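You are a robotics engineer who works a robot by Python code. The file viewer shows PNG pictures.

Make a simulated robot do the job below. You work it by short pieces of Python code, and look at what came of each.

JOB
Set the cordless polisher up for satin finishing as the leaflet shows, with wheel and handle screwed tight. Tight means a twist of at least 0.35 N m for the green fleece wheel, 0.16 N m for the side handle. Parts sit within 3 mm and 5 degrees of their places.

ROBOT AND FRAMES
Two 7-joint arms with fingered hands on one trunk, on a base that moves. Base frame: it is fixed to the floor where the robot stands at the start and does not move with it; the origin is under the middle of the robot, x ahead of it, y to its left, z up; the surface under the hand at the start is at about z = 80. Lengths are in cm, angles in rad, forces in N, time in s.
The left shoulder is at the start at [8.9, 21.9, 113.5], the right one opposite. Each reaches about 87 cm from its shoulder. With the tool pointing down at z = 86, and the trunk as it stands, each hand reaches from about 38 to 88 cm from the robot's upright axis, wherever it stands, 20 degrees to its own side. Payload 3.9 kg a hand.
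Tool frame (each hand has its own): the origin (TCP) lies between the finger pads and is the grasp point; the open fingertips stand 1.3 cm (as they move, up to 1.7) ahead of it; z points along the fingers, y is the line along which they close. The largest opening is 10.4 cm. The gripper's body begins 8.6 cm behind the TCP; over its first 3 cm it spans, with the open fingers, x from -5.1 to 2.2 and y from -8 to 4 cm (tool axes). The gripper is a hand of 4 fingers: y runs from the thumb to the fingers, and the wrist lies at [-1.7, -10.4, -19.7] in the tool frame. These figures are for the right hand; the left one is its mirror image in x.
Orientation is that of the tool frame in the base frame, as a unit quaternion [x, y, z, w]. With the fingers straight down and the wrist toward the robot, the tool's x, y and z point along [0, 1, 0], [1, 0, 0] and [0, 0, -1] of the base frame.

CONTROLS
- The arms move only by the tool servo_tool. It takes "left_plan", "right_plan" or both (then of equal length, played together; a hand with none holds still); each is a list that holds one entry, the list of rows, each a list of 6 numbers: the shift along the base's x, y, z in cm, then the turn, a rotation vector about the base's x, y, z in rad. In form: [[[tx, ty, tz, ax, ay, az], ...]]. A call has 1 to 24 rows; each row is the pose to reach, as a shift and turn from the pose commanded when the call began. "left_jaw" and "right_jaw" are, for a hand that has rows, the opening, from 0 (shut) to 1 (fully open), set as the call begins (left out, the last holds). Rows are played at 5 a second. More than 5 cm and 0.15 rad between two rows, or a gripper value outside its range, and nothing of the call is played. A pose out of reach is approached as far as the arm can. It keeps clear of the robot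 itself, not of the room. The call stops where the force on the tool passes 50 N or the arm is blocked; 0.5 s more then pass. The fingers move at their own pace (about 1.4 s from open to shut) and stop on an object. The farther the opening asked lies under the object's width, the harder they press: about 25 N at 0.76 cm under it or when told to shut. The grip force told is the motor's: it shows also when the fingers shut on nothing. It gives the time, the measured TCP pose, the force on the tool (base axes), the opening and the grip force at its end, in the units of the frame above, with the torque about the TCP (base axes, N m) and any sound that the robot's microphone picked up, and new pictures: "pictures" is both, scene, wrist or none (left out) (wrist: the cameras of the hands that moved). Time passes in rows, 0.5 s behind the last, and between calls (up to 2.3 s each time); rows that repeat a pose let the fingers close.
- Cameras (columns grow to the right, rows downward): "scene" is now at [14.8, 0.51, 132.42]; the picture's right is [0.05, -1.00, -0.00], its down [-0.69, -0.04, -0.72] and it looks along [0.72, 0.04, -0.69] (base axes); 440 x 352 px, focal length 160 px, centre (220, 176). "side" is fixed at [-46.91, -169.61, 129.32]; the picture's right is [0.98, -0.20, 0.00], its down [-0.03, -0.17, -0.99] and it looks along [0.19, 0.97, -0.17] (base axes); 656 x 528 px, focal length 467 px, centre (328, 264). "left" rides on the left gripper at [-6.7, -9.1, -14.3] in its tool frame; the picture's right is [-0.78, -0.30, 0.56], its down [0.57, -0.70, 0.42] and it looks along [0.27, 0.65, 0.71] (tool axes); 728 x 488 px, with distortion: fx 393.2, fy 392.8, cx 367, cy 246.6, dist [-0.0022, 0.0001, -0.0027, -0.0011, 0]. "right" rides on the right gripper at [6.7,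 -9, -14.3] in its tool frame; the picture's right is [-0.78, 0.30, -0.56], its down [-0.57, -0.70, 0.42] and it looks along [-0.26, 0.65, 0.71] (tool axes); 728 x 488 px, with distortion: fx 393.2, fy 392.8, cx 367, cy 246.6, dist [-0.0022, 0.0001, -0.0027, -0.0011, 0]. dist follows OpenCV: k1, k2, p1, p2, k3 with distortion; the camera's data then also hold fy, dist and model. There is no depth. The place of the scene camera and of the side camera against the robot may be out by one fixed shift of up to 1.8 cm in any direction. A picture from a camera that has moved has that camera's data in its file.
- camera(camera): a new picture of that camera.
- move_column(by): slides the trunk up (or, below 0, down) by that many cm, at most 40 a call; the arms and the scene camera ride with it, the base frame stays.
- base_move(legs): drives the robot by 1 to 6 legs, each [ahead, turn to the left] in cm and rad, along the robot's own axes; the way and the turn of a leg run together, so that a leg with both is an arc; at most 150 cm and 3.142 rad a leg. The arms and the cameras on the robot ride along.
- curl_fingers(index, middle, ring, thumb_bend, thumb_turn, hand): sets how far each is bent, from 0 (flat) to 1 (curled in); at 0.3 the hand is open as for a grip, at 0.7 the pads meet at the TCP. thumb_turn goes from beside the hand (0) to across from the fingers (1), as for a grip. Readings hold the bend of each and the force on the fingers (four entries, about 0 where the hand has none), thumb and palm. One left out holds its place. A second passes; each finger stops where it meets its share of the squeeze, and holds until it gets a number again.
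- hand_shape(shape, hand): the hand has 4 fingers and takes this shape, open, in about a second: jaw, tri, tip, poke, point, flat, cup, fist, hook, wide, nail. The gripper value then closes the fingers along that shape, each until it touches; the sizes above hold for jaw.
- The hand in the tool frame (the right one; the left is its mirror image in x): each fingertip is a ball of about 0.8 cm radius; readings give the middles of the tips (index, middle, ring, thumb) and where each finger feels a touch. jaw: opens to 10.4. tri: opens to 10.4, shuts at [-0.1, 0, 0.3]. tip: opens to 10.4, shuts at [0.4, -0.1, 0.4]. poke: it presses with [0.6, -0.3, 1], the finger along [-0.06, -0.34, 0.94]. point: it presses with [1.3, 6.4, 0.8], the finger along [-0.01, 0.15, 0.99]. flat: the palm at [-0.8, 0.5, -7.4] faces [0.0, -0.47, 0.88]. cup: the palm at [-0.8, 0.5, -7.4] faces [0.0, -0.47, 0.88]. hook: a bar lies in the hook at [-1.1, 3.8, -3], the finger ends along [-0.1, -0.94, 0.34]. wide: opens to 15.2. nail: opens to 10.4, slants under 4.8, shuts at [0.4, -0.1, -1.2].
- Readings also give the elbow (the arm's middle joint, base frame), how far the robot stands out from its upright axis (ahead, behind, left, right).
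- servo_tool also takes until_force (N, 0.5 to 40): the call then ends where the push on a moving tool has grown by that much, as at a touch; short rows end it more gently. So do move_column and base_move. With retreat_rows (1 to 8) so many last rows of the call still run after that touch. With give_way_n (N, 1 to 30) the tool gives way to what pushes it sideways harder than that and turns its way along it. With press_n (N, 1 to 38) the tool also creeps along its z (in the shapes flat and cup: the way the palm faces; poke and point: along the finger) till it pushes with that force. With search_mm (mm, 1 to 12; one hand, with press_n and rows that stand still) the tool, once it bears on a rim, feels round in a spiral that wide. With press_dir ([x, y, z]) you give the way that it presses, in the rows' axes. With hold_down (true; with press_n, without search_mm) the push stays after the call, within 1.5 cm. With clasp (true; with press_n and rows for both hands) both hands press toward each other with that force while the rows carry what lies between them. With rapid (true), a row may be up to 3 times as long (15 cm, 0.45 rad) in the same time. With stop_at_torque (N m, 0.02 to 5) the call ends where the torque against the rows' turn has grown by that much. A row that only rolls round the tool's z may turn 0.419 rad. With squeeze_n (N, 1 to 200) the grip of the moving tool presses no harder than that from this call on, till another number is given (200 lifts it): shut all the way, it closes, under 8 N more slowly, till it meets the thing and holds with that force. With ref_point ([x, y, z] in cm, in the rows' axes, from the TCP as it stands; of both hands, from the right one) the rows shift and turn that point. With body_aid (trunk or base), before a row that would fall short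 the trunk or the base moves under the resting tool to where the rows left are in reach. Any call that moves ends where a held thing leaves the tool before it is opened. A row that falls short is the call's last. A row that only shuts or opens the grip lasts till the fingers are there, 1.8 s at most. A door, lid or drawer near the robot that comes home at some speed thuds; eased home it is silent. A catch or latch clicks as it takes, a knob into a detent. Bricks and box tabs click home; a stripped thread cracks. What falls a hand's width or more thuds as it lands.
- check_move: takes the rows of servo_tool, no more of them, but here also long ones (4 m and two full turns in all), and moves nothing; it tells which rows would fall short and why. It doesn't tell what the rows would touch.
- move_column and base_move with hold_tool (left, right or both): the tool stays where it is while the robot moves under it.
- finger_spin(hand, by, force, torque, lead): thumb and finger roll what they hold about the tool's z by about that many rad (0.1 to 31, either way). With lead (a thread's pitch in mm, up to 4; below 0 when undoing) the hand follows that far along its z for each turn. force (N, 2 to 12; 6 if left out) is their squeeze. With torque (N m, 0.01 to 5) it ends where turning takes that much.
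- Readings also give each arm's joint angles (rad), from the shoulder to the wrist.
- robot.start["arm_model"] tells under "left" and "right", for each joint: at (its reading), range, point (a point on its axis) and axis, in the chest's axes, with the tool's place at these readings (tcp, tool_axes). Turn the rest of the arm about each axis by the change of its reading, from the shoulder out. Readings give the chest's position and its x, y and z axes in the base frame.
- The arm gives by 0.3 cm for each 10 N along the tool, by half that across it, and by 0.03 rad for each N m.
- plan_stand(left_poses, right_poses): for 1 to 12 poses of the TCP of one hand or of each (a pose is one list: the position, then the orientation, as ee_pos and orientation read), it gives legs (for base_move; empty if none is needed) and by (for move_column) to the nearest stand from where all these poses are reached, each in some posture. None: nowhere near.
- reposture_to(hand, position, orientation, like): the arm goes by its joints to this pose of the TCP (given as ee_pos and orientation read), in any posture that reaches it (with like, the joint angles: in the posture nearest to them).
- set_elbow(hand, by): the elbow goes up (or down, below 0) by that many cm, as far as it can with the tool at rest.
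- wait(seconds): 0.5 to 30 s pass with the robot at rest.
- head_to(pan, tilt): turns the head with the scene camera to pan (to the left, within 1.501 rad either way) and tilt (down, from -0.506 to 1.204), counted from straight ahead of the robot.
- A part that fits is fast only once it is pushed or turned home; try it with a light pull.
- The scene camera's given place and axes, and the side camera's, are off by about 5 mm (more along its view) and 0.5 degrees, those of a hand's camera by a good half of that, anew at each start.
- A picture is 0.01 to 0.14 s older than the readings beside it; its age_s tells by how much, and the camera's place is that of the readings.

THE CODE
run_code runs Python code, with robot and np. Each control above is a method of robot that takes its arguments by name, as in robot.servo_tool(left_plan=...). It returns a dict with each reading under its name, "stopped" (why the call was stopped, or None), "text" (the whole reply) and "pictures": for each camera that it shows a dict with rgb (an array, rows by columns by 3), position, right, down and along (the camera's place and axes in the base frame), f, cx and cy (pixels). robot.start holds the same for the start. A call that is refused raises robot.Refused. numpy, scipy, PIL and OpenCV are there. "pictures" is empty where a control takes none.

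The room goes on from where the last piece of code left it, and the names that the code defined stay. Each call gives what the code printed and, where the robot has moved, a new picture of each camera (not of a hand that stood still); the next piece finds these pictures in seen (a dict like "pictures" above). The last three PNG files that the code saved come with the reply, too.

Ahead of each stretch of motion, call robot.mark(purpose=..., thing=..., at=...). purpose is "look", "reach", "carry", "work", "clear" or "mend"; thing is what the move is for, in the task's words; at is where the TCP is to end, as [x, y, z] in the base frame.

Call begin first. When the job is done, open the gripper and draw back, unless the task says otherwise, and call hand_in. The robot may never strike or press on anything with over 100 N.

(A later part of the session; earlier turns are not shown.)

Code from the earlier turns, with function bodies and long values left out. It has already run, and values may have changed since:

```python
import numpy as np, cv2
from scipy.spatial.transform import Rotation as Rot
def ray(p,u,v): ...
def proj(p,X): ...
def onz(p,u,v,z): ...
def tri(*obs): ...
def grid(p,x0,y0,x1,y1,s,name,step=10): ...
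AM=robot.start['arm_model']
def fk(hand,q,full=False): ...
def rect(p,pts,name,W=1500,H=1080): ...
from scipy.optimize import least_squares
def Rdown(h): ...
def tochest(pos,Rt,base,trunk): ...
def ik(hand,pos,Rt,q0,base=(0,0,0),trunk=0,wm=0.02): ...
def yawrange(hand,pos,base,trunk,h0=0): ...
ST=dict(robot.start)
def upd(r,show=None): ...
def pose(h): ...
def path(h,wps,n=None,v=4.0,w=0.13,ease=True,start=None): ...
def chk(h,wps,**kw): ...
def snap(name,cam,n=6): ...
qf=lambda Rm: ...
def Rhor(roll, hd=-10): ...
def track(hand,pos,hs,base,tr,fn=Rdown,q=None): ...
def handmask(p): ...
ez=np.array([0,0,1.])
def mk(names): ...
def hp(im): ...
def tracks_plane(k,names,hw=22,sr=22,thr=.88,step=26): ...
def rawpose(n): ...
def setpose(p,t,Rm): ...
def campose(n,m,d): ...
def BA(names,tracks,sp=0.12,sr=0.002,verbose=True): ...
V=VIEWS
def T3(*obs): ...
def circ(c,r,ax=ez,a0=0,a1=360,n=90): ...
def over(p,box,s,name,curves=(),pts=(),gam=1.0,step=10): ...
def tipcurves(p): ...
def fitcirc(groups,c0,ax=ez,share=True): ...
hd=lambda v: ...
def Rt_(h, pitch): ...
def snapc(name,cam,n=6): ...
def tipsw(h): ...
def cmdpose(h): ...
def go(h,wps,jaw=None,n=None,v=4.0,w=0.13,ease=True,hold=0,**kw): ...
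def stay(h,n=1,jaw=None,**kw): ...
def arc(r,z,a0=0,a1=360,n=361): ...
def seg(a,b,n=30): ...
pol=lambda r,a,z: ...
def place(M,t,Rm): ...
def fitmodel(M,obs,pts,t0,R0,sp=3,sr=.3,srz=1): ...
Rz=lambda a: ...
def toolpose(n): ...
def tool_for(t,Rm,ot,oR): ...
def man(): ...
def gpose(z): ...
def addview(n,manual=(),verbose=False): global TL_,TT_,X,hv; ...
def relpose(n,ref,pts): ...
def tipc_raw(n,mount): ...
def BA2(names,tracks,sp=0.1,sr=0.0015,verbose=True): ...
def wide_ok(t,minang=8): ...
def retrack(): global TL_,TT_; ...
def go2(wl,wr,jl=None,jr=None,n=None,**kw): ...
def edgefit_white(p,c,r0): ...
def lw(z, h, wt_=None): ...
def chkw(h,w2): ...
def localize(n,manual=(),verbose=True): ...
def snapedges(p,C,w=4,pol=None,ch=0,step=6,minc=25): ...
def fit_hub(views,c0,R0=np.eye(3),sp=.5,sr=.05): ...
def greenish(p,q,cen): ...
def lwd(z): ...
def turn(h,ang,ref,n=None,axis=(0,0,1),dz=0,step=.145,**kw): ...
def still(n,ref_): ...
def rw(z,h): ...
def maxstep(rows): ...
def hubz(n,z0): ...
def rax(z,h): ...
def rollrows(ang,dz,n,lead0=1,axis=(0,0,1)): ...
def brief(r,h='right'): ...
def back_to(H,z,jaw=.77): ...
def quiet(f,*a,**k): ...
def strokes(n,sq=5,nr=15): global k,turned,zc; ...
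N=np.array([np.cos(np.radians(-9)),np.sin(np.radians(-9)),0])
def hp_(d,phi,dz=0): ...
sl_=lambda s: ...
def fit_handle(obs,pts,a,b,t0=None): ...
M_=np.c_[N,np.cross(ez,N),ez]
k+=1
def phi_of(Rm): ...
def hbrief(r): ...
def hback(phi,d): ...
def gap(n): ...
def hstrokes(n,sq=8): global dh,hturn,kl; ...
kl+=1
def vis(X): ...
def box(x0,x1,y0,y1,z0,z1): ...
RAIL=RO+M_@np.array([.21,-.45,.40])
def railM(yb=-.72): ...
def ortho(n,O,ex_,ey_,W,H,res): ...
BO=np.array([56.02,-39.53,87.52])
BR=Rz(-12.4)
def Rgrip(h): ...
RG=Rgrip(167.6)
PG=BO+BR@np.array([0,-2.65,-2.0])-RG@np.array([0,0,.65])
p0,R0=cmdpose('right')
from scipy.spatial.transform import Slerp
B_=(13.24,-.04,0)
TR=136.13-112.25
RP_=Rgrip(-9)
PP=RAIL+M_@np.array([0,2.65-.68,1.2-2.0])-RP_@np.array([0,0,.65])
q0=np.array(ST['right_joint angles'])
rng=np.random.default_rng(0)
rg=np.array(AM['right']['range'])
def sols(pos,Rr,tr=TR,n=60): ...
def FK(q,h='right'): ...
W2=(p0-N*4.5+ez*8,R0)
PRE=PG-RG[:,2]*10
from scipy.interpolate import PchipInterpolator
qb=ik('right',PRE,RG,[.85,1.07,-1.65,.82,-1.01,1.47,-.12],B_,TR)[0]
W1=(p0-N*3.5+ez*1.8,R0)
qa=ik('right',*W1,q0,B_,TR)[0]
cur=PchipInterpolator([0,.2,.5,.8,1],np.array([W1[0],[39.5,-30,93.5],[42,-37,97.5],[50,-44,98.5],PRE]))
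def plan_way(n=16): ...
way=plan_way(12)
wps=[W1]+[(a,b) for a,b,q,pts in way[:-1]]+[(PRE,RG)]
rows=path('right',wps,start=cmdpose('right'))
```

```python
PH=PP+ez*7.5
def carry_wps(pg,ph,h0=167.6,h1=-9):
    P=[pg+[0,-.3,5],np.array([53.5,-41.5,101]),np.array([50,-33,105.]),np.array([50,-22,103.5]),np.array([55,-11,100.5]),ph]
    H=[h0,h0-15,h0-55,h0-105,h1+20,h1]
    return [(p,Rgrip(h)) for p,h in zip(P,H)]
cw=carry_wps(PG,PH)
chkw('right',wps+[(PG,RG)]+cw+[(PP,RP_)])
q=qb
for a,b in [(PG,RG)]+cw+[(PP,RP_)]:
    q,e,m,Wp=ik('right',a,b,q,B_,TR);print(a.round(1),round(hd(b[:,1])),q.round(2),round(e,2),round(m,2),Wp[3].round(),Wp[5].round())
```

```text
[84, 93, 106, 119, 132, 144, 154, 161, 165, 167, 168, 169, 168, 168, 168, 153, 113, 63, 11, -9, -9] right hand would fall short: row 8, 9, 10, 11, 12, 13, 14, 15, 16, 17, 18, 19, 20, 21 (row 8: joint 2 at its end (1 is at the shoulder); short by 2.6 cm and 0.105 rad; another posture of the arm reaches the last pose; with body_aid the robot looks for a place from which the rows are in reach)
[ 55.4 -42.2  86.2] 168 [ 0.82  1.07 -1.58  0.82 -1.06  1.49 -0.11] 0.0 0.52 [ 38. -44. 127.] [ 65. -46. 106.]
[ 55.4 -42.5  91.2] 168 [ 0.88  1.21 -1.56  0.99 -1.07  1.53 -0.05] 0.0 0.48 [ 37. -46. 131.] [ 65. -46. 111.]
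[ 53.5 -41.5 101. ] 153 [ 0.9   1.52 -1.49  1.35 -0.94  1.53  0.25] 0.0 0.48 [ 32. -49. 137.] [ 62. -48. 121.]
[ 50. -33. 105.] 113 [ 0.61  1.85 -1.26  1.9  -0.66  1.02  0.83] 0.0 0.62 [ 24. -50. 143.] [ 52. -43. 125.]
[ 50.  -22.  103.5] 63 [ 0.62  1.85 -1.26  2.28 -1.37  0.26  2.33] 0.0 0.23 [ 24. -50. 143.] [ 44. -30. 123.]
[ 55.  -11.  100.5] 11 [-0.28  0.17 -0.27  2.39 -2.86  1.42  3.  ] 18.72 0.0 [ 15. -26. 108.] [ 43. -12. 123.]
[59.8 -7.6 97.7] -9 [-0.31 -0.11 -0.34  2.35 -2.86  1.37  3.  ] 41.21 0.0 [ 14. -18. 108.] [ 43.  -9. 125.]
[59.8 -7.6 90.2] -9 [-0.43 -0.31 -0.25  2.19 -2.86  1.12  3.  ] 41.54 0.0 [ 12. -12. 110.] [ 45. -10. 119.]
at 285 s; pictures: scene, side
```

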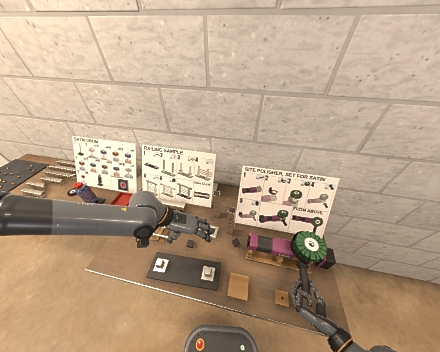

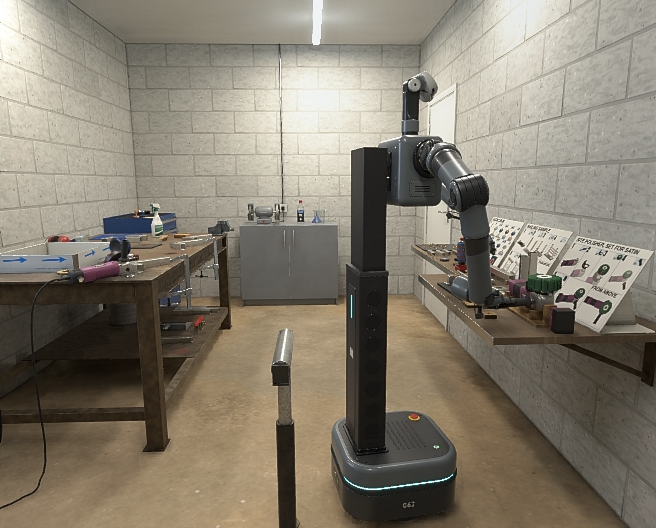

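```python
def cand(pts,ss,qend,n=12):
    cur=PchipInterpolator(ss,np.array(pts));out=[]
    for s in np.linspace(0,1,n+1)[1:]:
        ql=qa+(qend-qa)*s
        f=lambda x:np.r_[(FK(np.r_[x,ql[4:]])[0]-cur(s))*3,(x-ql[:4])*np.array([1,3,1,1])]
        x=least_squares(f,ql[:4]).x;q=np.r_[x,ql[4:]];a,b,pts_=FK(q);out.append((a,b,q,pts_))
    return out
PRE=PG-RG[:,2]*9
res_={}
sp0=cmdpose('right')
for nm,pts in dict(A=[W1[0],[39.5,-32,92.5],[42,-42,92],[49.5,-46,94.5],PRE],B=[W1[0],[40,-33,93],[43,-45,92],[50,-48,94.5],PRE],C=[W1[0],[40,-32,93],[43,-41,94],[50,-45,95.5],PRE]).items():
  for qn,qs in dict(hi=[.85,1.07,-1.65,.82,-1.01,1.47,-.12],lo=[.55,1.1,-.9,1.,-1.6,1.6,-.1]).items():
    qe=ik('right',PRE,RG,qs,B_,TR)[0]
    way=cand(pts,[0,.2,.5,.8,1],qe);w_=[W1]+[(a,b) for a,b,q,_ in way[:-1]]+[(PRE,RG)];res_[nm,qn]=(w_,way)
    o=[]
    for n in(14,18,22):
        rows=path('right',w_,n,start=sp0);o.append(robot.check_move(right_plan=[rows])['text'].split('\n')[0][:75])
    print(nm,qn,qe.round(2),'max q2',round(max(w[2][1] for w in way),2),len(path('right',w_,start=sp0)),o)
```

```text
A hi [ 0.95  1.31 -1.62  1.09 -1.04  1.56 -0.04] max q2 1.93 19 ["right hand would fall short: row 8, 9 (row 8: the arm can't take that pose ", 'every row is in reach', "right hand would fall short: row 11 (row 11: the arm can't take that pose f"]
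A lo [ 0.84  1.3  -1.43  1.08 -1.14  1.61 -0.02] max q2 1.93 19 ["right hand would fall short: row 7, 8, 9, 10 (row 7: the arm can't take tha", 'every row is in reach', 'every row is in reach']
B hi [ 0.95  1.31 -1.62  1.09 -1.04  1.56 -0.04] max q2 1.94 19 ['right hand would fall short: row 9, 10, 11, 12, 13, 14 (row 9: joint 1, 2, ', 'every row is in reach', "right hand would fall short: row 12 (row 12: the arm can't take that pose f"]
B lo [ 0.84  1.3  -1.43  1.08 -1.14  1.61 -0.02] max q2 1.94 19 ['right hand would fall short: row 9, 10, 11, 12, 13, 14 (row 9: joint 1, 2, ', 'every row is in reach', "right hand would fall short: row 12 (row 12: the arm can't take that pose f"]
C hi [ 0.95  1.31 -1.62  1.09 -1.04  1.56 -0.04] max q2 1.97 19 ['right hand would fall short: row 9, 10, 11, 12, 13, 14 (row 9: joint 2 at i', 'every row is in reach', 'right hand would fall short: row 14, 15, 16, 17, 18, 19, 20, 21, 22 (row 14']
C lo [ 0.84  1.3  -1.43  1.08 -1.14  1.61 -0.02] max q2 1.97 19 ['right hand would fall short: row 9, 10, 11, 12, 13, 14 (row 9: joint 2 at i', 'every row is in reach', 'right hand would fall short: row 14, 15, 16, 17, 18, 19, 20, 21, 22 (row 14']
at 285 s; pictures: scene, side
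```

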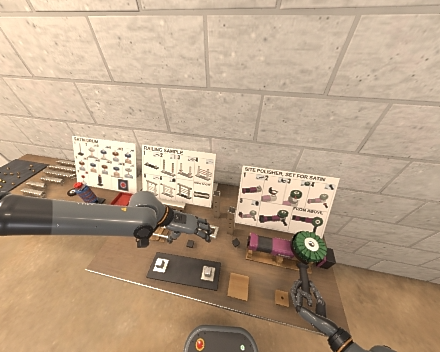

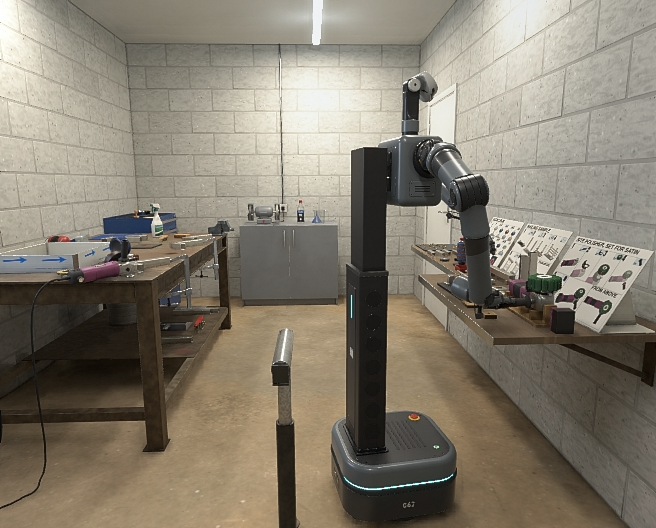

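```python
qe,e,m,_=ik('right',PRE,RG,[0.57,1.05,-0.98,1.22,1.69,-1.64,-2.83],B_,TR);print(qe.round(2),e,m)
def cand2(pts,ss,qend,q6m,n=12):
    cur=PchipInterpolator(ss,np.array(pts));out=[];c6=PchipInterpolator([0,.3,.65,1],[qa[5],q6m,q6m-.15,qend[5]]);c5=PchipInterpolator([0,.15,.8,1],[0,.08,.93,1])
    for s in np.linspace(0,1,n+1)[1:]:
        ql=qa+(qend-qa)*s;ql[5]=c6(s);ql[[4,6]]=(qa+(qend-qa)*c5(s))[[4,6]]
        f=lambda x:np.r_[(FK(np.r_[x,ql[4:]])[0]-cur(s))*3,(x-ql[:4])*np.array([1,3,1,1])]
        x=least_squares(f,ql[:4]).x;q=np.r_[x,ql[4:]];a,b,pts_=FK(q);out.append((a,b,q,pts_))
    return out
way=cand2([W1[0],[39.5,-31,93],[42,-39,96],[49.5,-44,97],PRE],[0,.2,.5,.8,1],qe,-.5)
for a,b,q,pts in way:print(a.round(1),'z',b[:,2].round(2),'y',b[:,1].round(2),q.round(2),pts[3].round())
w_=[W1]+[(a,b) for a,b,q,_ in way[:-1]]+[(PRE,RG)]
print(len(path('right',w_,start=sp0)))
for n in(16,20,24):
    rows=path('right',w_,n,start=sp0);print(maxstep(rows),robot.check_move(right_plan=[rows])['text'].split('\n')[0][:200])
chkw('right',w_+[(PG,RG)]+cw+[(PP,RP_)])
```

```text
[ 0.64  1.3  -1.    1.46  1.86 -1.69 -2.76] 8.919371219880912e-05 0.24203672876237237
[ 40.2 -29.2  91. ] z [ 0.96 -0.19 -0.2 ] y [ 0.06  0.85 -0.53] [-0.3   1.48 -1.16  1.95 -1.8  -0.78  0.75] [ 17. -51. 131.]
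[ 39.6 -30.4  92.5] z [ 0.91 -0.27 -0.3 ] y [ 0.04  0.8  -0.6 ] [-0.61  1.52 -0.83  2.09 -1.6  -0.62  0.56] [ 14. -51. 134.]
[ 39.6 -32.1  93.6] z [ 0.83 -0.4  -0.39] y [ 0.09  0.78 -0.63] [-0.91  1.43 -0.52  2.19 -1.27 -0.52  0.24] [  9. -50. 134.]
[ 40.1 -34.4  94.6] z [ 0.74 -0.49 -0.46] y [ 0.08  0.74 -0.66] [-1.03  1.36 -0.36  2.29 -0.84 -0.5  -0.17] [  7. -49. 135.]
[ 41.  -36.9  95.4] z [ 0.68 -0.51 -0.53] y [ 0.    0.72 -0.69] [-1.11  1.32 -0.2   2.38 -0.33 -0.52 -0.66] [  6. -48. 135.]
[ 42. -39.  96.] z [ 0.7  -0.28 -0.66] y [-0.57  0.34 -0.75] [ 0.16  1.99 -1.39  2.51  0.19 -0.55 -1.16] [ 21. -50. 145.]
[ 43.5 -40.8  96.4] z [ 0.64 -0.22 -0.73] y [-0.69  0.26 -0.68] [ 0.26  2.   -1.32  2.5   0.7  -0.6  -1.65] [ 21. -50. 146.]
[ 45.7 -42.6  96.7] z [ 0.6  -0.13 -0.79] y [-0.76  0.22 -0.61] [ 0.34  1.99 -1.24  2.42  1.14 -0.66 -2.07] [ 22. -50. 146.]
[ 48.1 -43.8  96.9] z [ 0.54 -0.06 -0.84] y [-0.82  0.19 -0.54] [ 0.39  1.92 -1.14  2.29  1.47 -0.81 -2.38] [ 23. -50. 144.]
[ 50.4 -44.   96.9] z [ 0.43  0.01 -0.9 ] y [-0.89  0.16 -0.42] [ 0.43  1.79 -1.05  2.13  1.66 -1.05 -2.56] [ 25. -51. 141.]
[ 52.7 -44.   96.2] z [ 0.26  0.09 -0.96] y [-0.95  0.17 -0.25] [ 0.52  1.58 -1.01  1.86  1.79 -1.35 -2.69] [ 28. -51. 136.]
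[ 55.1 -43.8  95. ] z [ 0.04  0.17 -0.98] y [-0.98  0.21 -0.  ] [ 0.64  1.3  -1.    1.46  1.86 -1.69 -2.76] [ 33. -48. 131.]
23
(np.float64(4.16), np.float64(0.187)) every row is in reach
(np.float64(3.37), np.float64(0.146)) every row is in reach
(np.float64(2.76), np.float64(0.119)) every row is in reach
[84, 86, 87, 84, 84, 90, 149, 159, 164, 167, 170, 170, 168, 168, 168, 153, 113, 63, 11, -9, -9] right hand would fall short: row 19, 20, 21 (row 19: joint 5, 7 at its end (1 is at the shoulder); short by 3.7 cm and 0.279 rad; another posture of the arm reaches the last pose; with body_aid the robot looks for a place from which the rows are in reach)
at 285 s; pictures: scene, side
```

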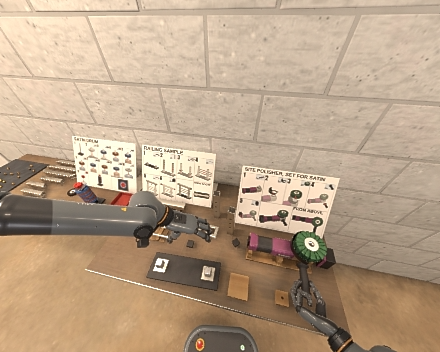

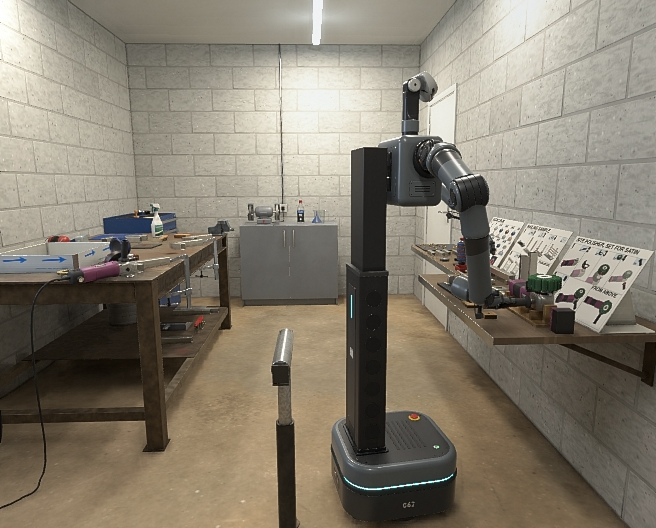

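```python
def chk2(h,w2):
    p0_,R0_=sp0;rows=[[float(x) for x in np.r_[np.array(a)-p0_,Rot.from_matrix(b@R0_.T).as_rotvec()]] for a,b in w2]
    return robot.check_move(**{h+'_plan':[rows]})['text'].split('\n')[0][:170]
wA=w_
def cwp(P,H):return [(np.array(p,float),Rgrip(h)) for p,h in zip(P,H)]
C={}
C['neg_near']=cwp([PG+[0,-.3,6],[53.5,-41.5,101],[50,-33,105.],[50,-22,103.5],[55,-11,100.5],PH],[167.6,152,112,62,11,-9])
C['neg_far']=cwp([PG+[0,-.3,6],[56,-42,102],[58,-33,105.],[60,-22,104],[60,-12,101],PH],[167.6,152,112,62,11,-9])
C['neg_late']=cwp([PG+[0,-.3,6],[56,-42,102],[57,-32,105.],[59,-20,104],[59,-12,102],[59.5,-9,100],PH],[167.6,165,150,120,70,20,-9])
C['neg_early']=cwp([PG+[0,-.3,6],[55,-43,100],[55,-42,103.],[56,-36,105],[57,-25,104],[59.5,-12,100],PH],[167.6,130,80,40,10,-5,-9])
C['pos']=cwp([PG+[0,-.3,6],[54,-41.5,101],[53,-33,104.],[53,-22,103],[56,-11,100.5],PH],[167.6,180,220,270,325,351])
C['pos_late']=cwp([PG+[0,-.3,6],[54,-41.5,101],[53,-31,104.],[53,-18,102],[55,-11,100.5],[58,-8.5,99],PH],[167.6,172,195,230,280,325,351])
for nm,c in C.items():
    print(nm,'A:',chk2('right',wA+[(PG,RG)]+c+[(PP,RP_)]))
    for q in([.85,1.07,-1.65,.82,-1.01,1.47,-.12],[0.57,1.05,-0.98,1.22,1.69,-1.64,-2.83]):
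        mm=9;ee=0;pr=(PG,RG)
        for a,b in c+[(PP,RP_)]:
            for s in(.25,.5,.75,1):
                q,e,m,Wp=ik('right',pr[0]+(a-pr[0])*s,Slerp([0,1],Rot.from_matrix([pr[1],b]))(s).as_matrix(),q,B_,TR);mm=min(mm,m);ee=max(ee,e)
            pr=(a,b)
        print('      own ik',q.round(2),round(mm,2),round(ee,1))
```

```text
neg_near A: right hand would fall short: row 19, 20, 21 (row 19: joint 5, 7 at its end (1 is at the shoulder); short by 3.7 cm and 0.262 rad; another posture of the arm reaches the l
      own ik [-0.43 -0.31 -0.25  2.19 -2.86  1.12  3.  ] 0.0 41.6
      own ik [-0.03  0.12 -0.76  1.74 -0.54 -1.37  0.91] 0.0 2.2
neg_far A: every row is in reach
      own ik [-0.43 -0.31 -0.25  2.19 -2.86  1.12  3.  ] 0.0 41.6
      own ik [ 0.02  0.19 -0.81  1.75 -0.48 -1.4   0.97] 0.17 0.0
neg_late A: every row is in reach
      own ik [-0.43 -0.31 -0.25  2.19 -2.86  1.12  3.  ] 0.0 41.6
      own ik [ 0.02  0.19 -0.81  1.75 -0.48 -1.4   0.97] 0.19 0.0
neg_early A: every row is in reach
      own ik [-1.15  2.57  0.68  2.18  0.46 -1.11  2.61] 0.0 48.9
      own ik [-0.    0.16 -0.79  1.75 -0.51 -1.38  0.94] 0.07 0.0
pos A: right hand would fall short: row 19, 20, 21 (row 19: the arm would meet the robot's body; short by 3.8 cm and 1.78 rad; another posture of the arm reaches the last pose; 
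      own ik [ 1.52  0.52 -2.04  1.72 -2.37  1.17 -1.11] 0.31 0.0
      own ik [ 2.18 -0.2  -2.57  2.01  0.66 -0.54 -3.  ] 0.0 22.1
pos_late A: right hand would fall short: row 20, 21, 22 (row 20: the arm would meet the robot's body; short by 1.5 cm and 2.007 rad; another posture of the arm reaches the last pose;
      own ik [ 1.52  0.52 -2.04  1.72 -2.37  1.17 -1.11] 0.34 0.0
      own ik [ 2.18 -0.2  -2.57  2.01  0.66 -0.54 -3.  ] 0.0 22.1
at 285 s; pictures: scene, side
```

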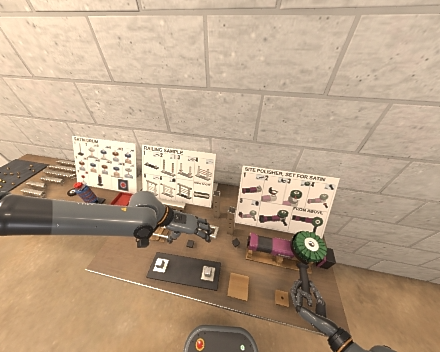

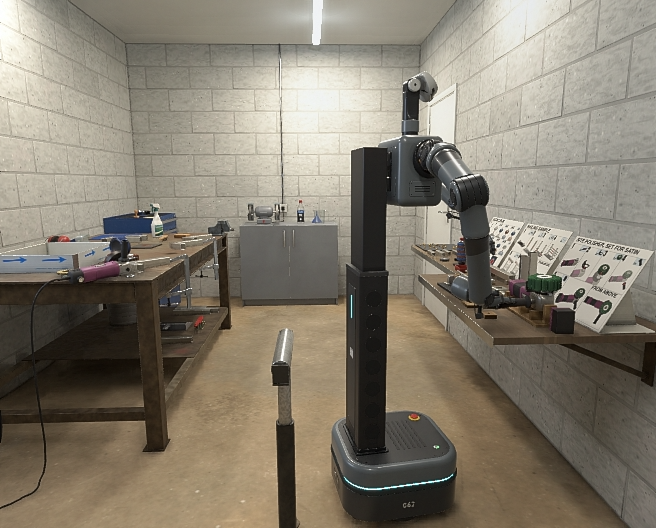

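```python
def Rzy(z,y):
    z=np.array(z,float);z/=np.linalg.norm(z);y=np.array(y,float);y-=z*(y@z);y/=np.linalg.norm(y);return np.c_[np.cross(y,z),y,z]
for dy in(-.25,-.33,-.42):
    wB=[W1,(np.array([39.6,-30.6,92.7]),Rzy([.9,-.22,-.32],[-.05,.77,-.62])),(np.array([41,-36.5,95.3]),Rzy([.73,dy,-.58],[-.35,.52,-.74])),(np.array([45.5,-42.3,96.7]),Rzy([.58,dy*.45,-.79],[-.77,.23,-.6])),(np.array([50.6,-44,96.8]),Rzy([.36,.03,-.92],[-.91,.17,-.36])),(PRE,RG)]
    print(dy,len(path('right',wB,start=sp0)))
    for n in(16,19,22):
        rows=path('right',wB,n,start=sp0);print('  ',maxstep(rows),robot.check_move(right_plan=[rows])['text'].split('\n')[0][:120])
    rows=path('right',wB,15,start=sp0);ww=[(sp0[0]+np.array(r_[:3]),Rot.from_rotvec(r_[3:]).as_matrix()@sp0[1]) for r_ in rows]
    print('   all:',chk2('right',ww+[(PG,RG)]+C['neg_late']+[(PP,RP_)]))
    print('   all:',chk2('right',wB+[(PG,RG)]+C['neg_far']+[(PP,RP_)]))
```

```text
-0.25 20
   (np.float64(2.93), np.float64(0.156)) every row is in reach
   (np.float64(2.44), np.float64(0.129)) every row is in reach
   (np.float64(2.4), np.float64(0.11)) every row is in reach
   all: every row is in reach
   all: every row is in reach
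-0.33 20
   (np.float64(2.81), np.float64(0.161)) every row is in reach
   (np.float64(2.44), np.float64(0.133)) every row is in reach
   (np.float64(2.41), np.float64(0.113)) every row is in reach
   all: every row is in reach
   all: every row is in reach
-0.42 21
   (np.float64(2.68), np.float64(0.167)) every row is in reach
   (np.float64(2.45), np.float64(0.138)) every row is in reach
   (np.float64(2.42), np.float64(0.117)) every row is in reach
   all: every row is in reach
   all: every row is in reach
at 285 s; pictures: scene, side
```

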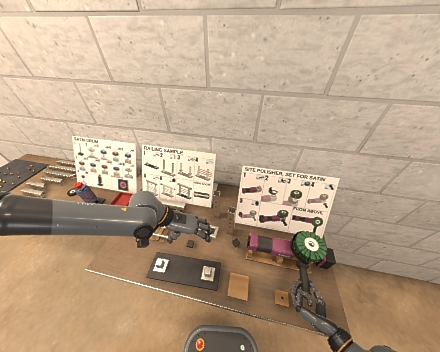

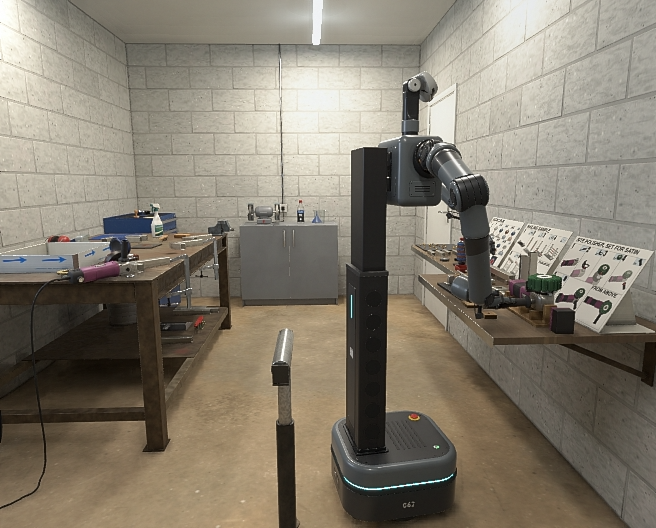

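```python
p0,R0=cmdpose('right');w1=p0-N*4.5+ez*1.0
robot.mark(purpose="clear",thing="side handle",at=[float(x) for x in w1])
rows=[[0.]*6]+[[float(x) for x in np.r_[-N*4.5*s+ez*s*s,0,0,0]] for s in(.2,.55,1)]
r=upd(robot.servo_tool(right_plan=[rows],right_jaw=.55),'right')
if not r['stopped'] and r['right_grasp_force']<1:
    dy=-.33
    wB=[(np.array([39.3,-30.4,92.7]),Rzy([.9,-.22,-.32],[-.05,.77,-.62])),(np.array([41,-36.5,95.3]),Rzy([.73,dy,-.58],[-.35,.52,-.74])),(np.array([45.5,-42.3,96.7]),Rzy([.58,dy*.45,-.79],[-.77,.23,-.6])),(np.array([50.6,-44,96.8]),Rzy([.36,.03,-.92],[-.91,.17,-.36])),(PRE,RG)]
    sp0=cmdpose('right');rows=path('right',wB,18,start=sp0)
    t1=robot.check_move(right_plan=[rows])['text'].split('\n')[0];t2=chk2('right',wB+[(PG,RG)]+C['neg_far']+[(PP,RP_)]);print(maxstep(rows),t1,t2)
    if t1.startswith('every') and t2.startswith('every'):
        robot.mark(purpose="reach",thing="battery",at=[float(x) for x in PG])
        r=upd(robot.servo_tool(right_plan=[rows],right_jaw=.8),'right')
        k+=1;snapc('right%d'%k,'right',6);kl+=1;snapc('left%d'%kl,'left',6);still('left%d'%kl,'left11');print(k,kl)
```

```text
right pos [ 40.15 -28.02  88.12] y [ 0.09   0.898 -0.431] z [ 0.991 -0.124 -0.052] F [0.3, -0.2, 0.6] T [0.03, -0.03, 0.0] open 5.67 grip 0.1 ff [0.0, 0.1, 0.0, 0.0, 0.0, 0.0]
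   tips [[0.97, 3.61, 0.38], [-1.09, 3.57, 0.38], [-2.97, -0.7, -5.39], [-0.01, -3.77, 0.19]] q [-0.297, 1.281, -1.126, 1.703, -2.103, -0.915, 0.962] elbow [15.47, -49.2, 125.79]
   stopped: None | t 287.1 base [12.45, 0.27, -0.004] chest [13.22, -0.05, 136.13]
    ["right joints allow a turn about the tool's z of: [2.094, -3.84]"]
(np.float64(2.34), np.float64(0.134)) every row is in reach every row is in reach
right pos [ 54.97 -43.8   95.08] y [-0.978  0.21  -0.001] z [ 0.038  0.174 -0.984] F [-0.6, -0.8, 0.4] T [0.01, 0.02, 0.04] open 8.03 grip 0.0 ff [0.1, 0.1, 0.0, 0.1, 0.0, 0.0]
   tips [[1.16, 4.85, 0.44], [-1.05, 4.84, 0.42], [-2.97, -0.7, -5.39], [-0.01, -4.99, 0.29]] q [0.419, 1.091, -0.55, 1.038, -1.691, 1.915, 0.014] elbow [32.14, -46.16, 124.48]
   stopped: None | t 291.9 base [12.45, 0.27, -0.004] chest [13.26, -0.05, 136.14]
    ["right joints allow a turn about the tool's z of: [2.967, -2.967]"]
39 28
at 292 s; pictures: scene, right, side
```

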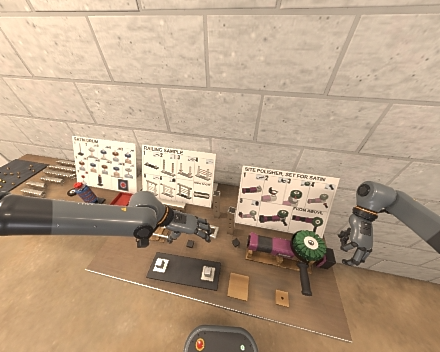

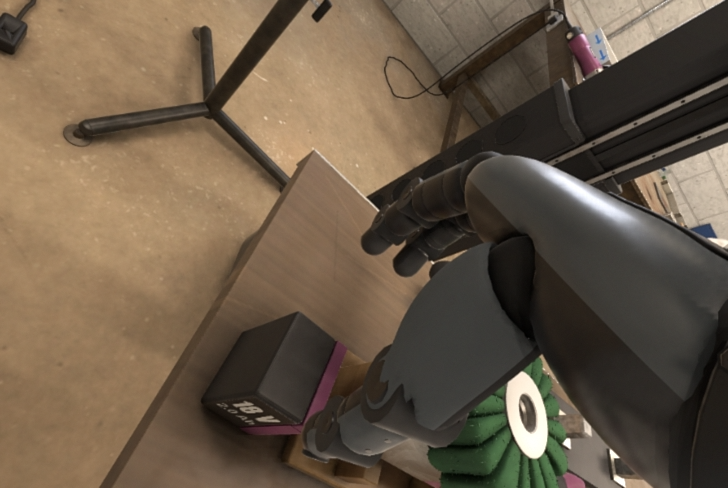

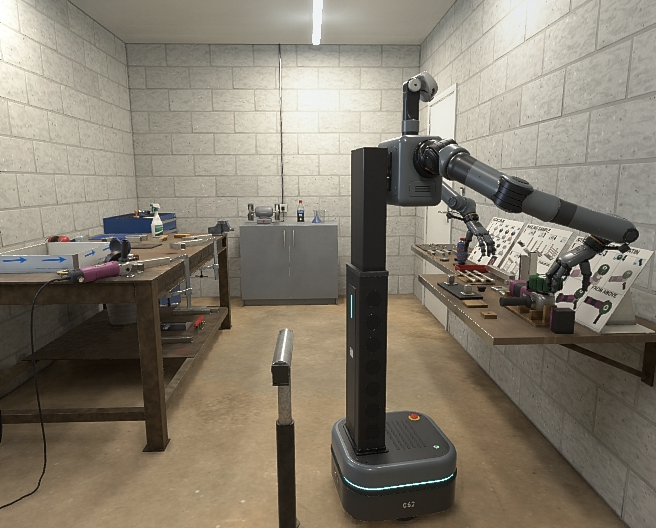

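```python
BM={i:c for i,c in enumerate(box(-2.8,2.8,-4.44,-.97,-7.5,-.05)+box(-2.85,2.85,-.97,0,-1.2,0)+box(-2.95,2.95,-1.15,0,-7.4,-1.2))}
def overM(n,bx,s,f,curves,gam=.55,step=10):
    return over(V[n],bx,s,f,curves=[c for c in curves],gam=gam,step=step)
_=overM('right39',(190,295,360,450),6,'a.png',place(BM,BO,BR))
RM=railM(-.76);RM['body']=np.vstack([seg(np.array(a),np.array(b)) for a,b in(([-2.8,-.76,-6],[-2.8,-.76,-.5]),([-2.3,-.76,0],[2.3,-.76,0]),([2.8,-.76,-.5],[2.8,-.76,-6]))])
_=overM('left28',(290,110,400,220),10,'b.png',place(RM,RAIL,M_))
_=overM('left11',(290,110,400,220),10,'c.png',place(RM,RAIL,M_))
sp0=cmdpose('right')
for nm,c in C.items():print(nm,chk2('right',[(PG,RG)]+c+[(PP,RP_)]))
```

```text
neg_near right hand would fall short: row 6, 7, 8 (row 6: joint 5, 7 at its end (1 is at the shoulder); short by 3.3 cm and 0.244 rad; another posture of the arm reaches the last 
neg_far every row is in reach
neg_late every row is in reach
neg_early every row is in reach
pos every row is in reach
pos_late every row is in reach
at 292 s; pictures: scene, side, a.png, b.png, c.png
```

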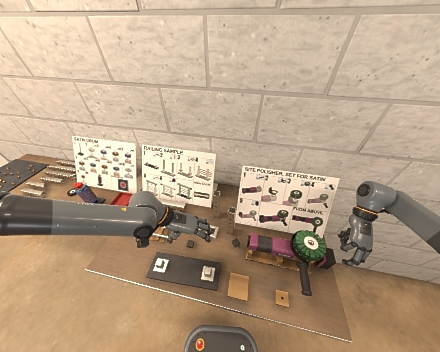

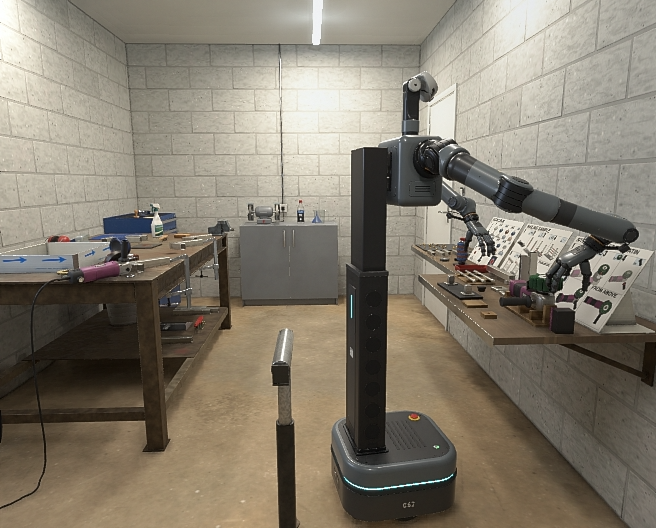

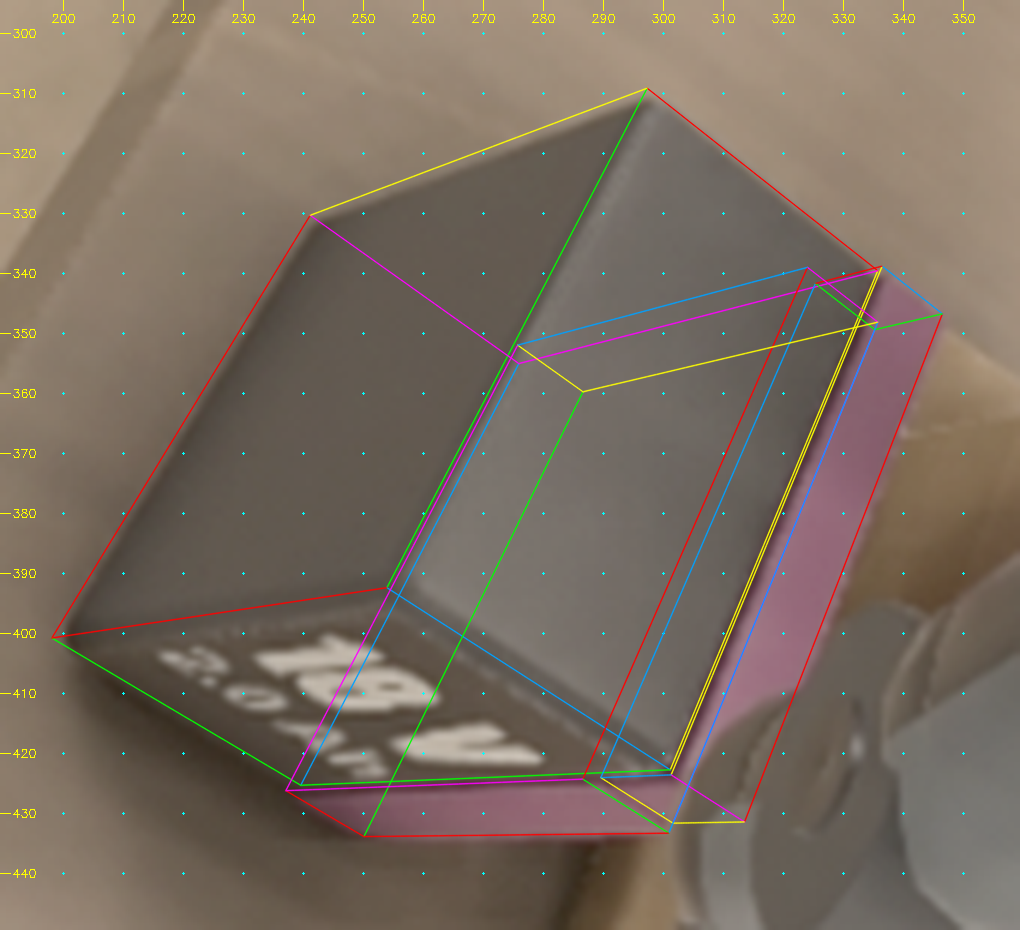

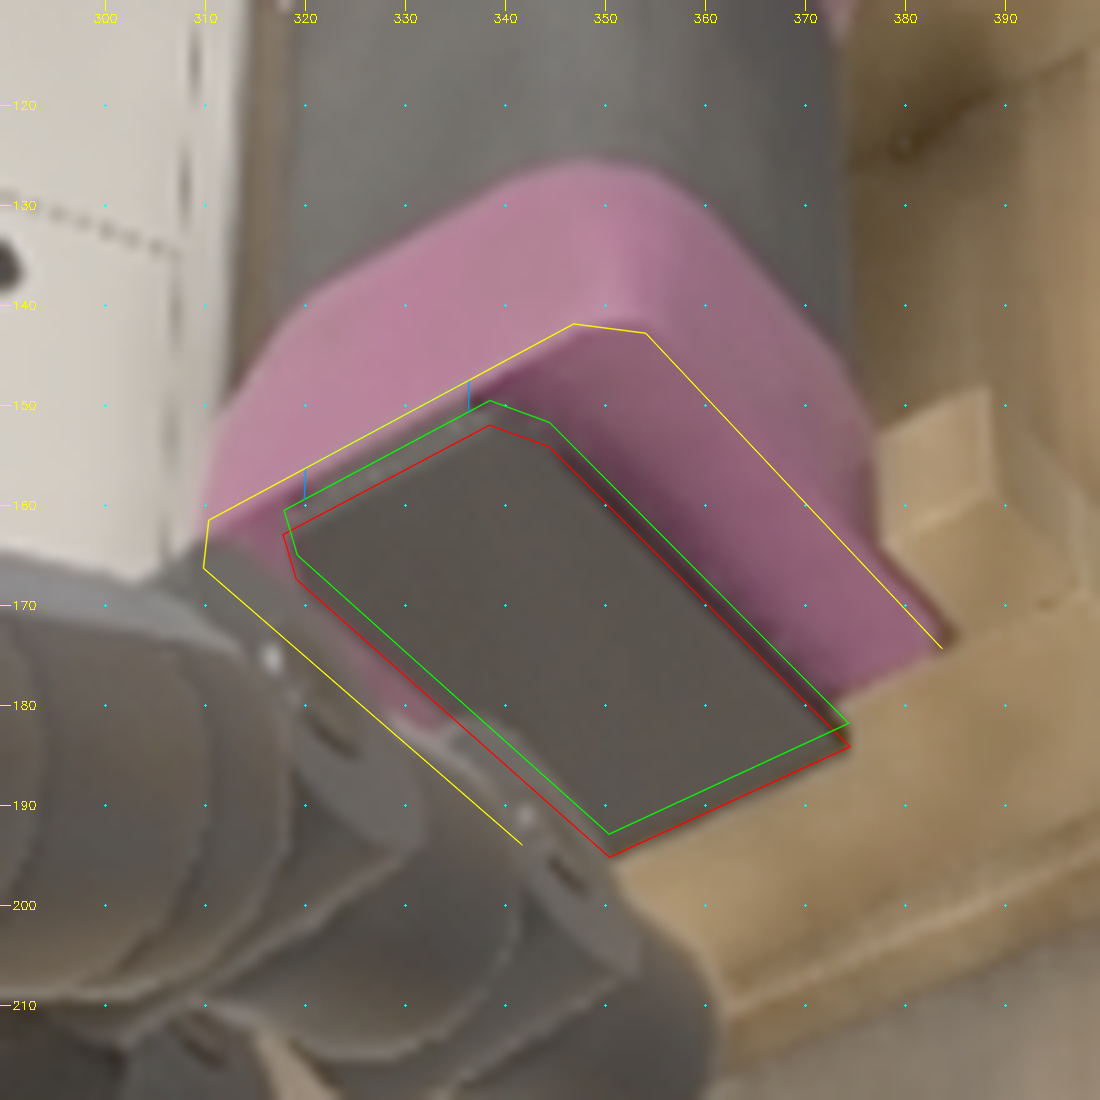

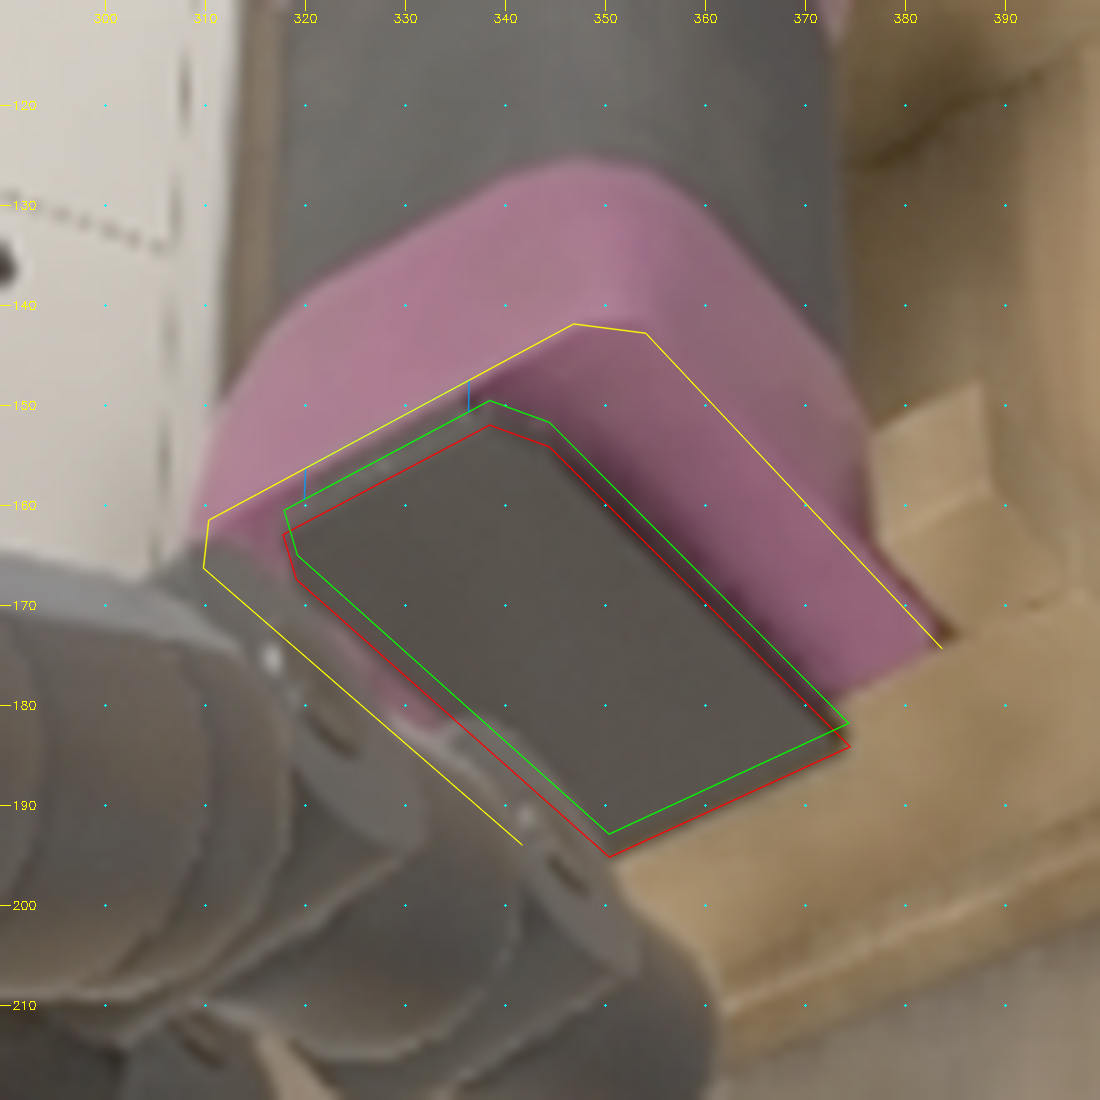

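```python
robot.mark(purpose="reach",thing="battery",at=[float(x) for x in PG])
r=go('right',[(PG,RG)],n=6)
if not r['stopped'] and np.linalg.norm(r['right_force'])<3:
    r=stay('right',2,jaw=0.0,squeeze_n=22)
    k+=1;snapc('right%d'%k,'right',6);print(k)
```

```text
right pos [ 55.29 -42.25  86.13] y [-0.976  0.218  0.002] z [ 0.035  0.166 -0.985] F [0.3, -0.7, 0.1] T [-0.04, -0.02, 0.02] open 8.03 grip 0.1 ff [0.0, 0.1, 0.1, 0.1, 0.1, 0.1]
   tips [[1.16, 4.85, 0.44], [-1.05, 4.84, 0.42], [-2.97, -0.7, -5.39], [-0.01, -4.99, 0.29]] q [0.497, 0.923, -0.712, 0.777, -1.728, 1.749, -0.072] elbow [34.87, -42.81, 121.24]
   stopped: None | t 293.5 base [12.45, 0.27, -0.004] chest [13.23, 0.01, 136.26]
    ["right joints allow a turn about the tool's z of: [2.793, -5.411]"]
right pos [ 55.44 -42.36  86.26] y [-0.975  0.22   0.   ] z [ 0.037  0.165 -0.986] F [0.8, -0.3, 0.9] T [-0.05, -0.02, 0.0] open 5.05 grip 21.9 ff [10.3, 10.0, 0.1, 0.0, 21.6, 0.0]
   tips [[0.99, 3.45, 0.42], [-1.08, 3.39, 0.39], [-2.93, -0.67, -5.82], [-0.07, -3.33, 0.3]] q [0.497, 0.925, -0.712, 0.778, -1.728, 1.749, -0.07] elbow [34.87, -42.81, 121.24]
   stopped: None | t 295.4 base [12.45, 0.27, -0.004] chest [13.25, -0.0, 136.26]
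    ["right joints allow a turn about the tool's z of: [2.793, -5.411]"]
40
at 295 s; pictures: scene, right, side
```

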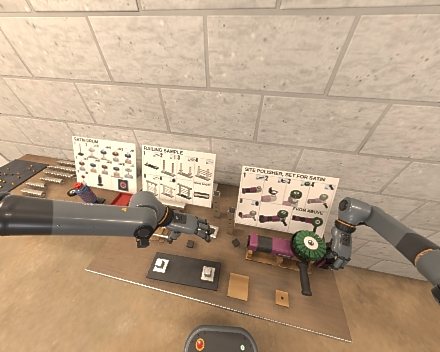

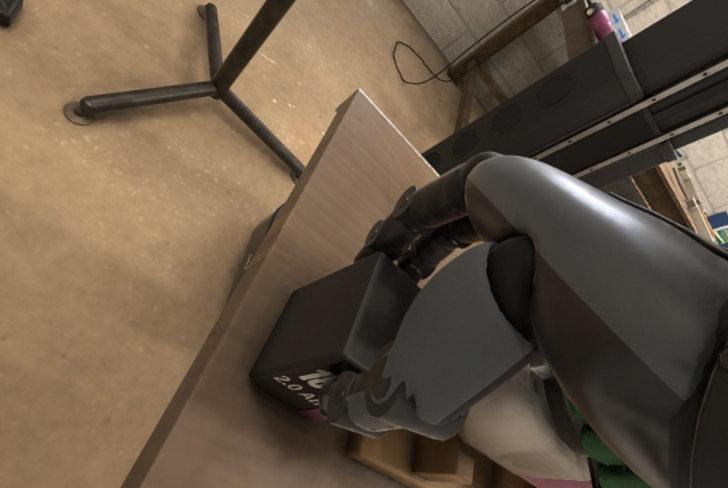

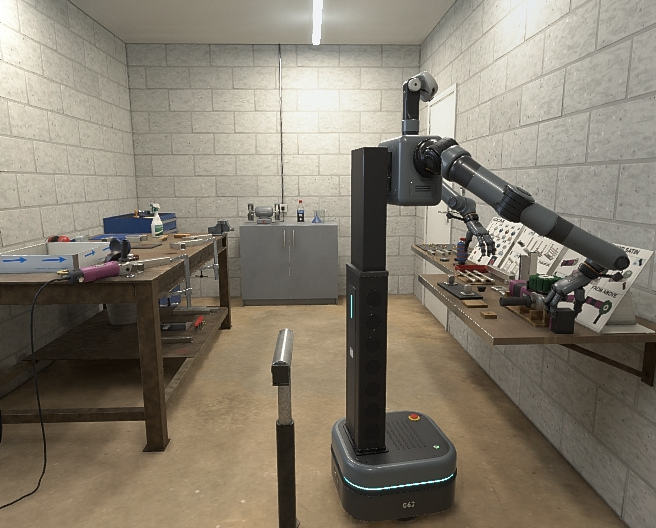

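```python
_=overM('right40',(235,240,435,435),5,'a.png',place(BM,BO,BR),gam=.45)
_=over(V['right40'],(235,240,435,435),5,'b.png',gam=.45)
sp0=cmdpose('right');print(sp0[0])
# post and left hand clearance
PHs=PP+ez*7.6+M_[:,1]*0
def sim(c,n,q=None):
    rows=path('right',c,n,start=sp0);q=np.array(ST['right_joint angles'])
    return rows
for nm,c in C.items():
    o=[]
    for n in(24,):
        w_=c;rows=path('right',w_,None,start=sp0,w=.14,v=4.5);nn=len(rows)
        rows=path('right',w_,24,start=sp0)
        print(nm,nn,maxstep(rows),robot.check_move(right_plan=[rows])['text'].split('\n')[0][:150])
```

```text
[ 55.49327759 -42.28009495  86.13377415]
neg_near 26 (np.float64(5.05), np.float64(0.149)) right hand would fall short: row 20, 21, 22, 23, 24 (row 20: joint 5, 7 at its end (1 is at the shoulder); short by 1.9 cm and 0.122 rad; another post
neg_far 26 (np.float64(5.22), np.float64(0.15)) right hand would fall short: row 20, 21, 22, 23, 24 (row 20: joint 5, 7 at its end (1 is at the shoulder); short by 1.0 cm and 0.087 rad; another post
neg_late 28 (np.float64(6.03), np.float64(0.164)) every row is in reach
neg_early 28 (np.float64(5.16), np.float64(0.16)) every row is in reach
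pos 27 (np.float64(5.49), np.float64(0.156)) every row is in reach
pos_late 28 (np.float64(5.62), np.float64(0.163)) every row is in reach
at 295 s; pictures: scene, side, a.png, b.png
```

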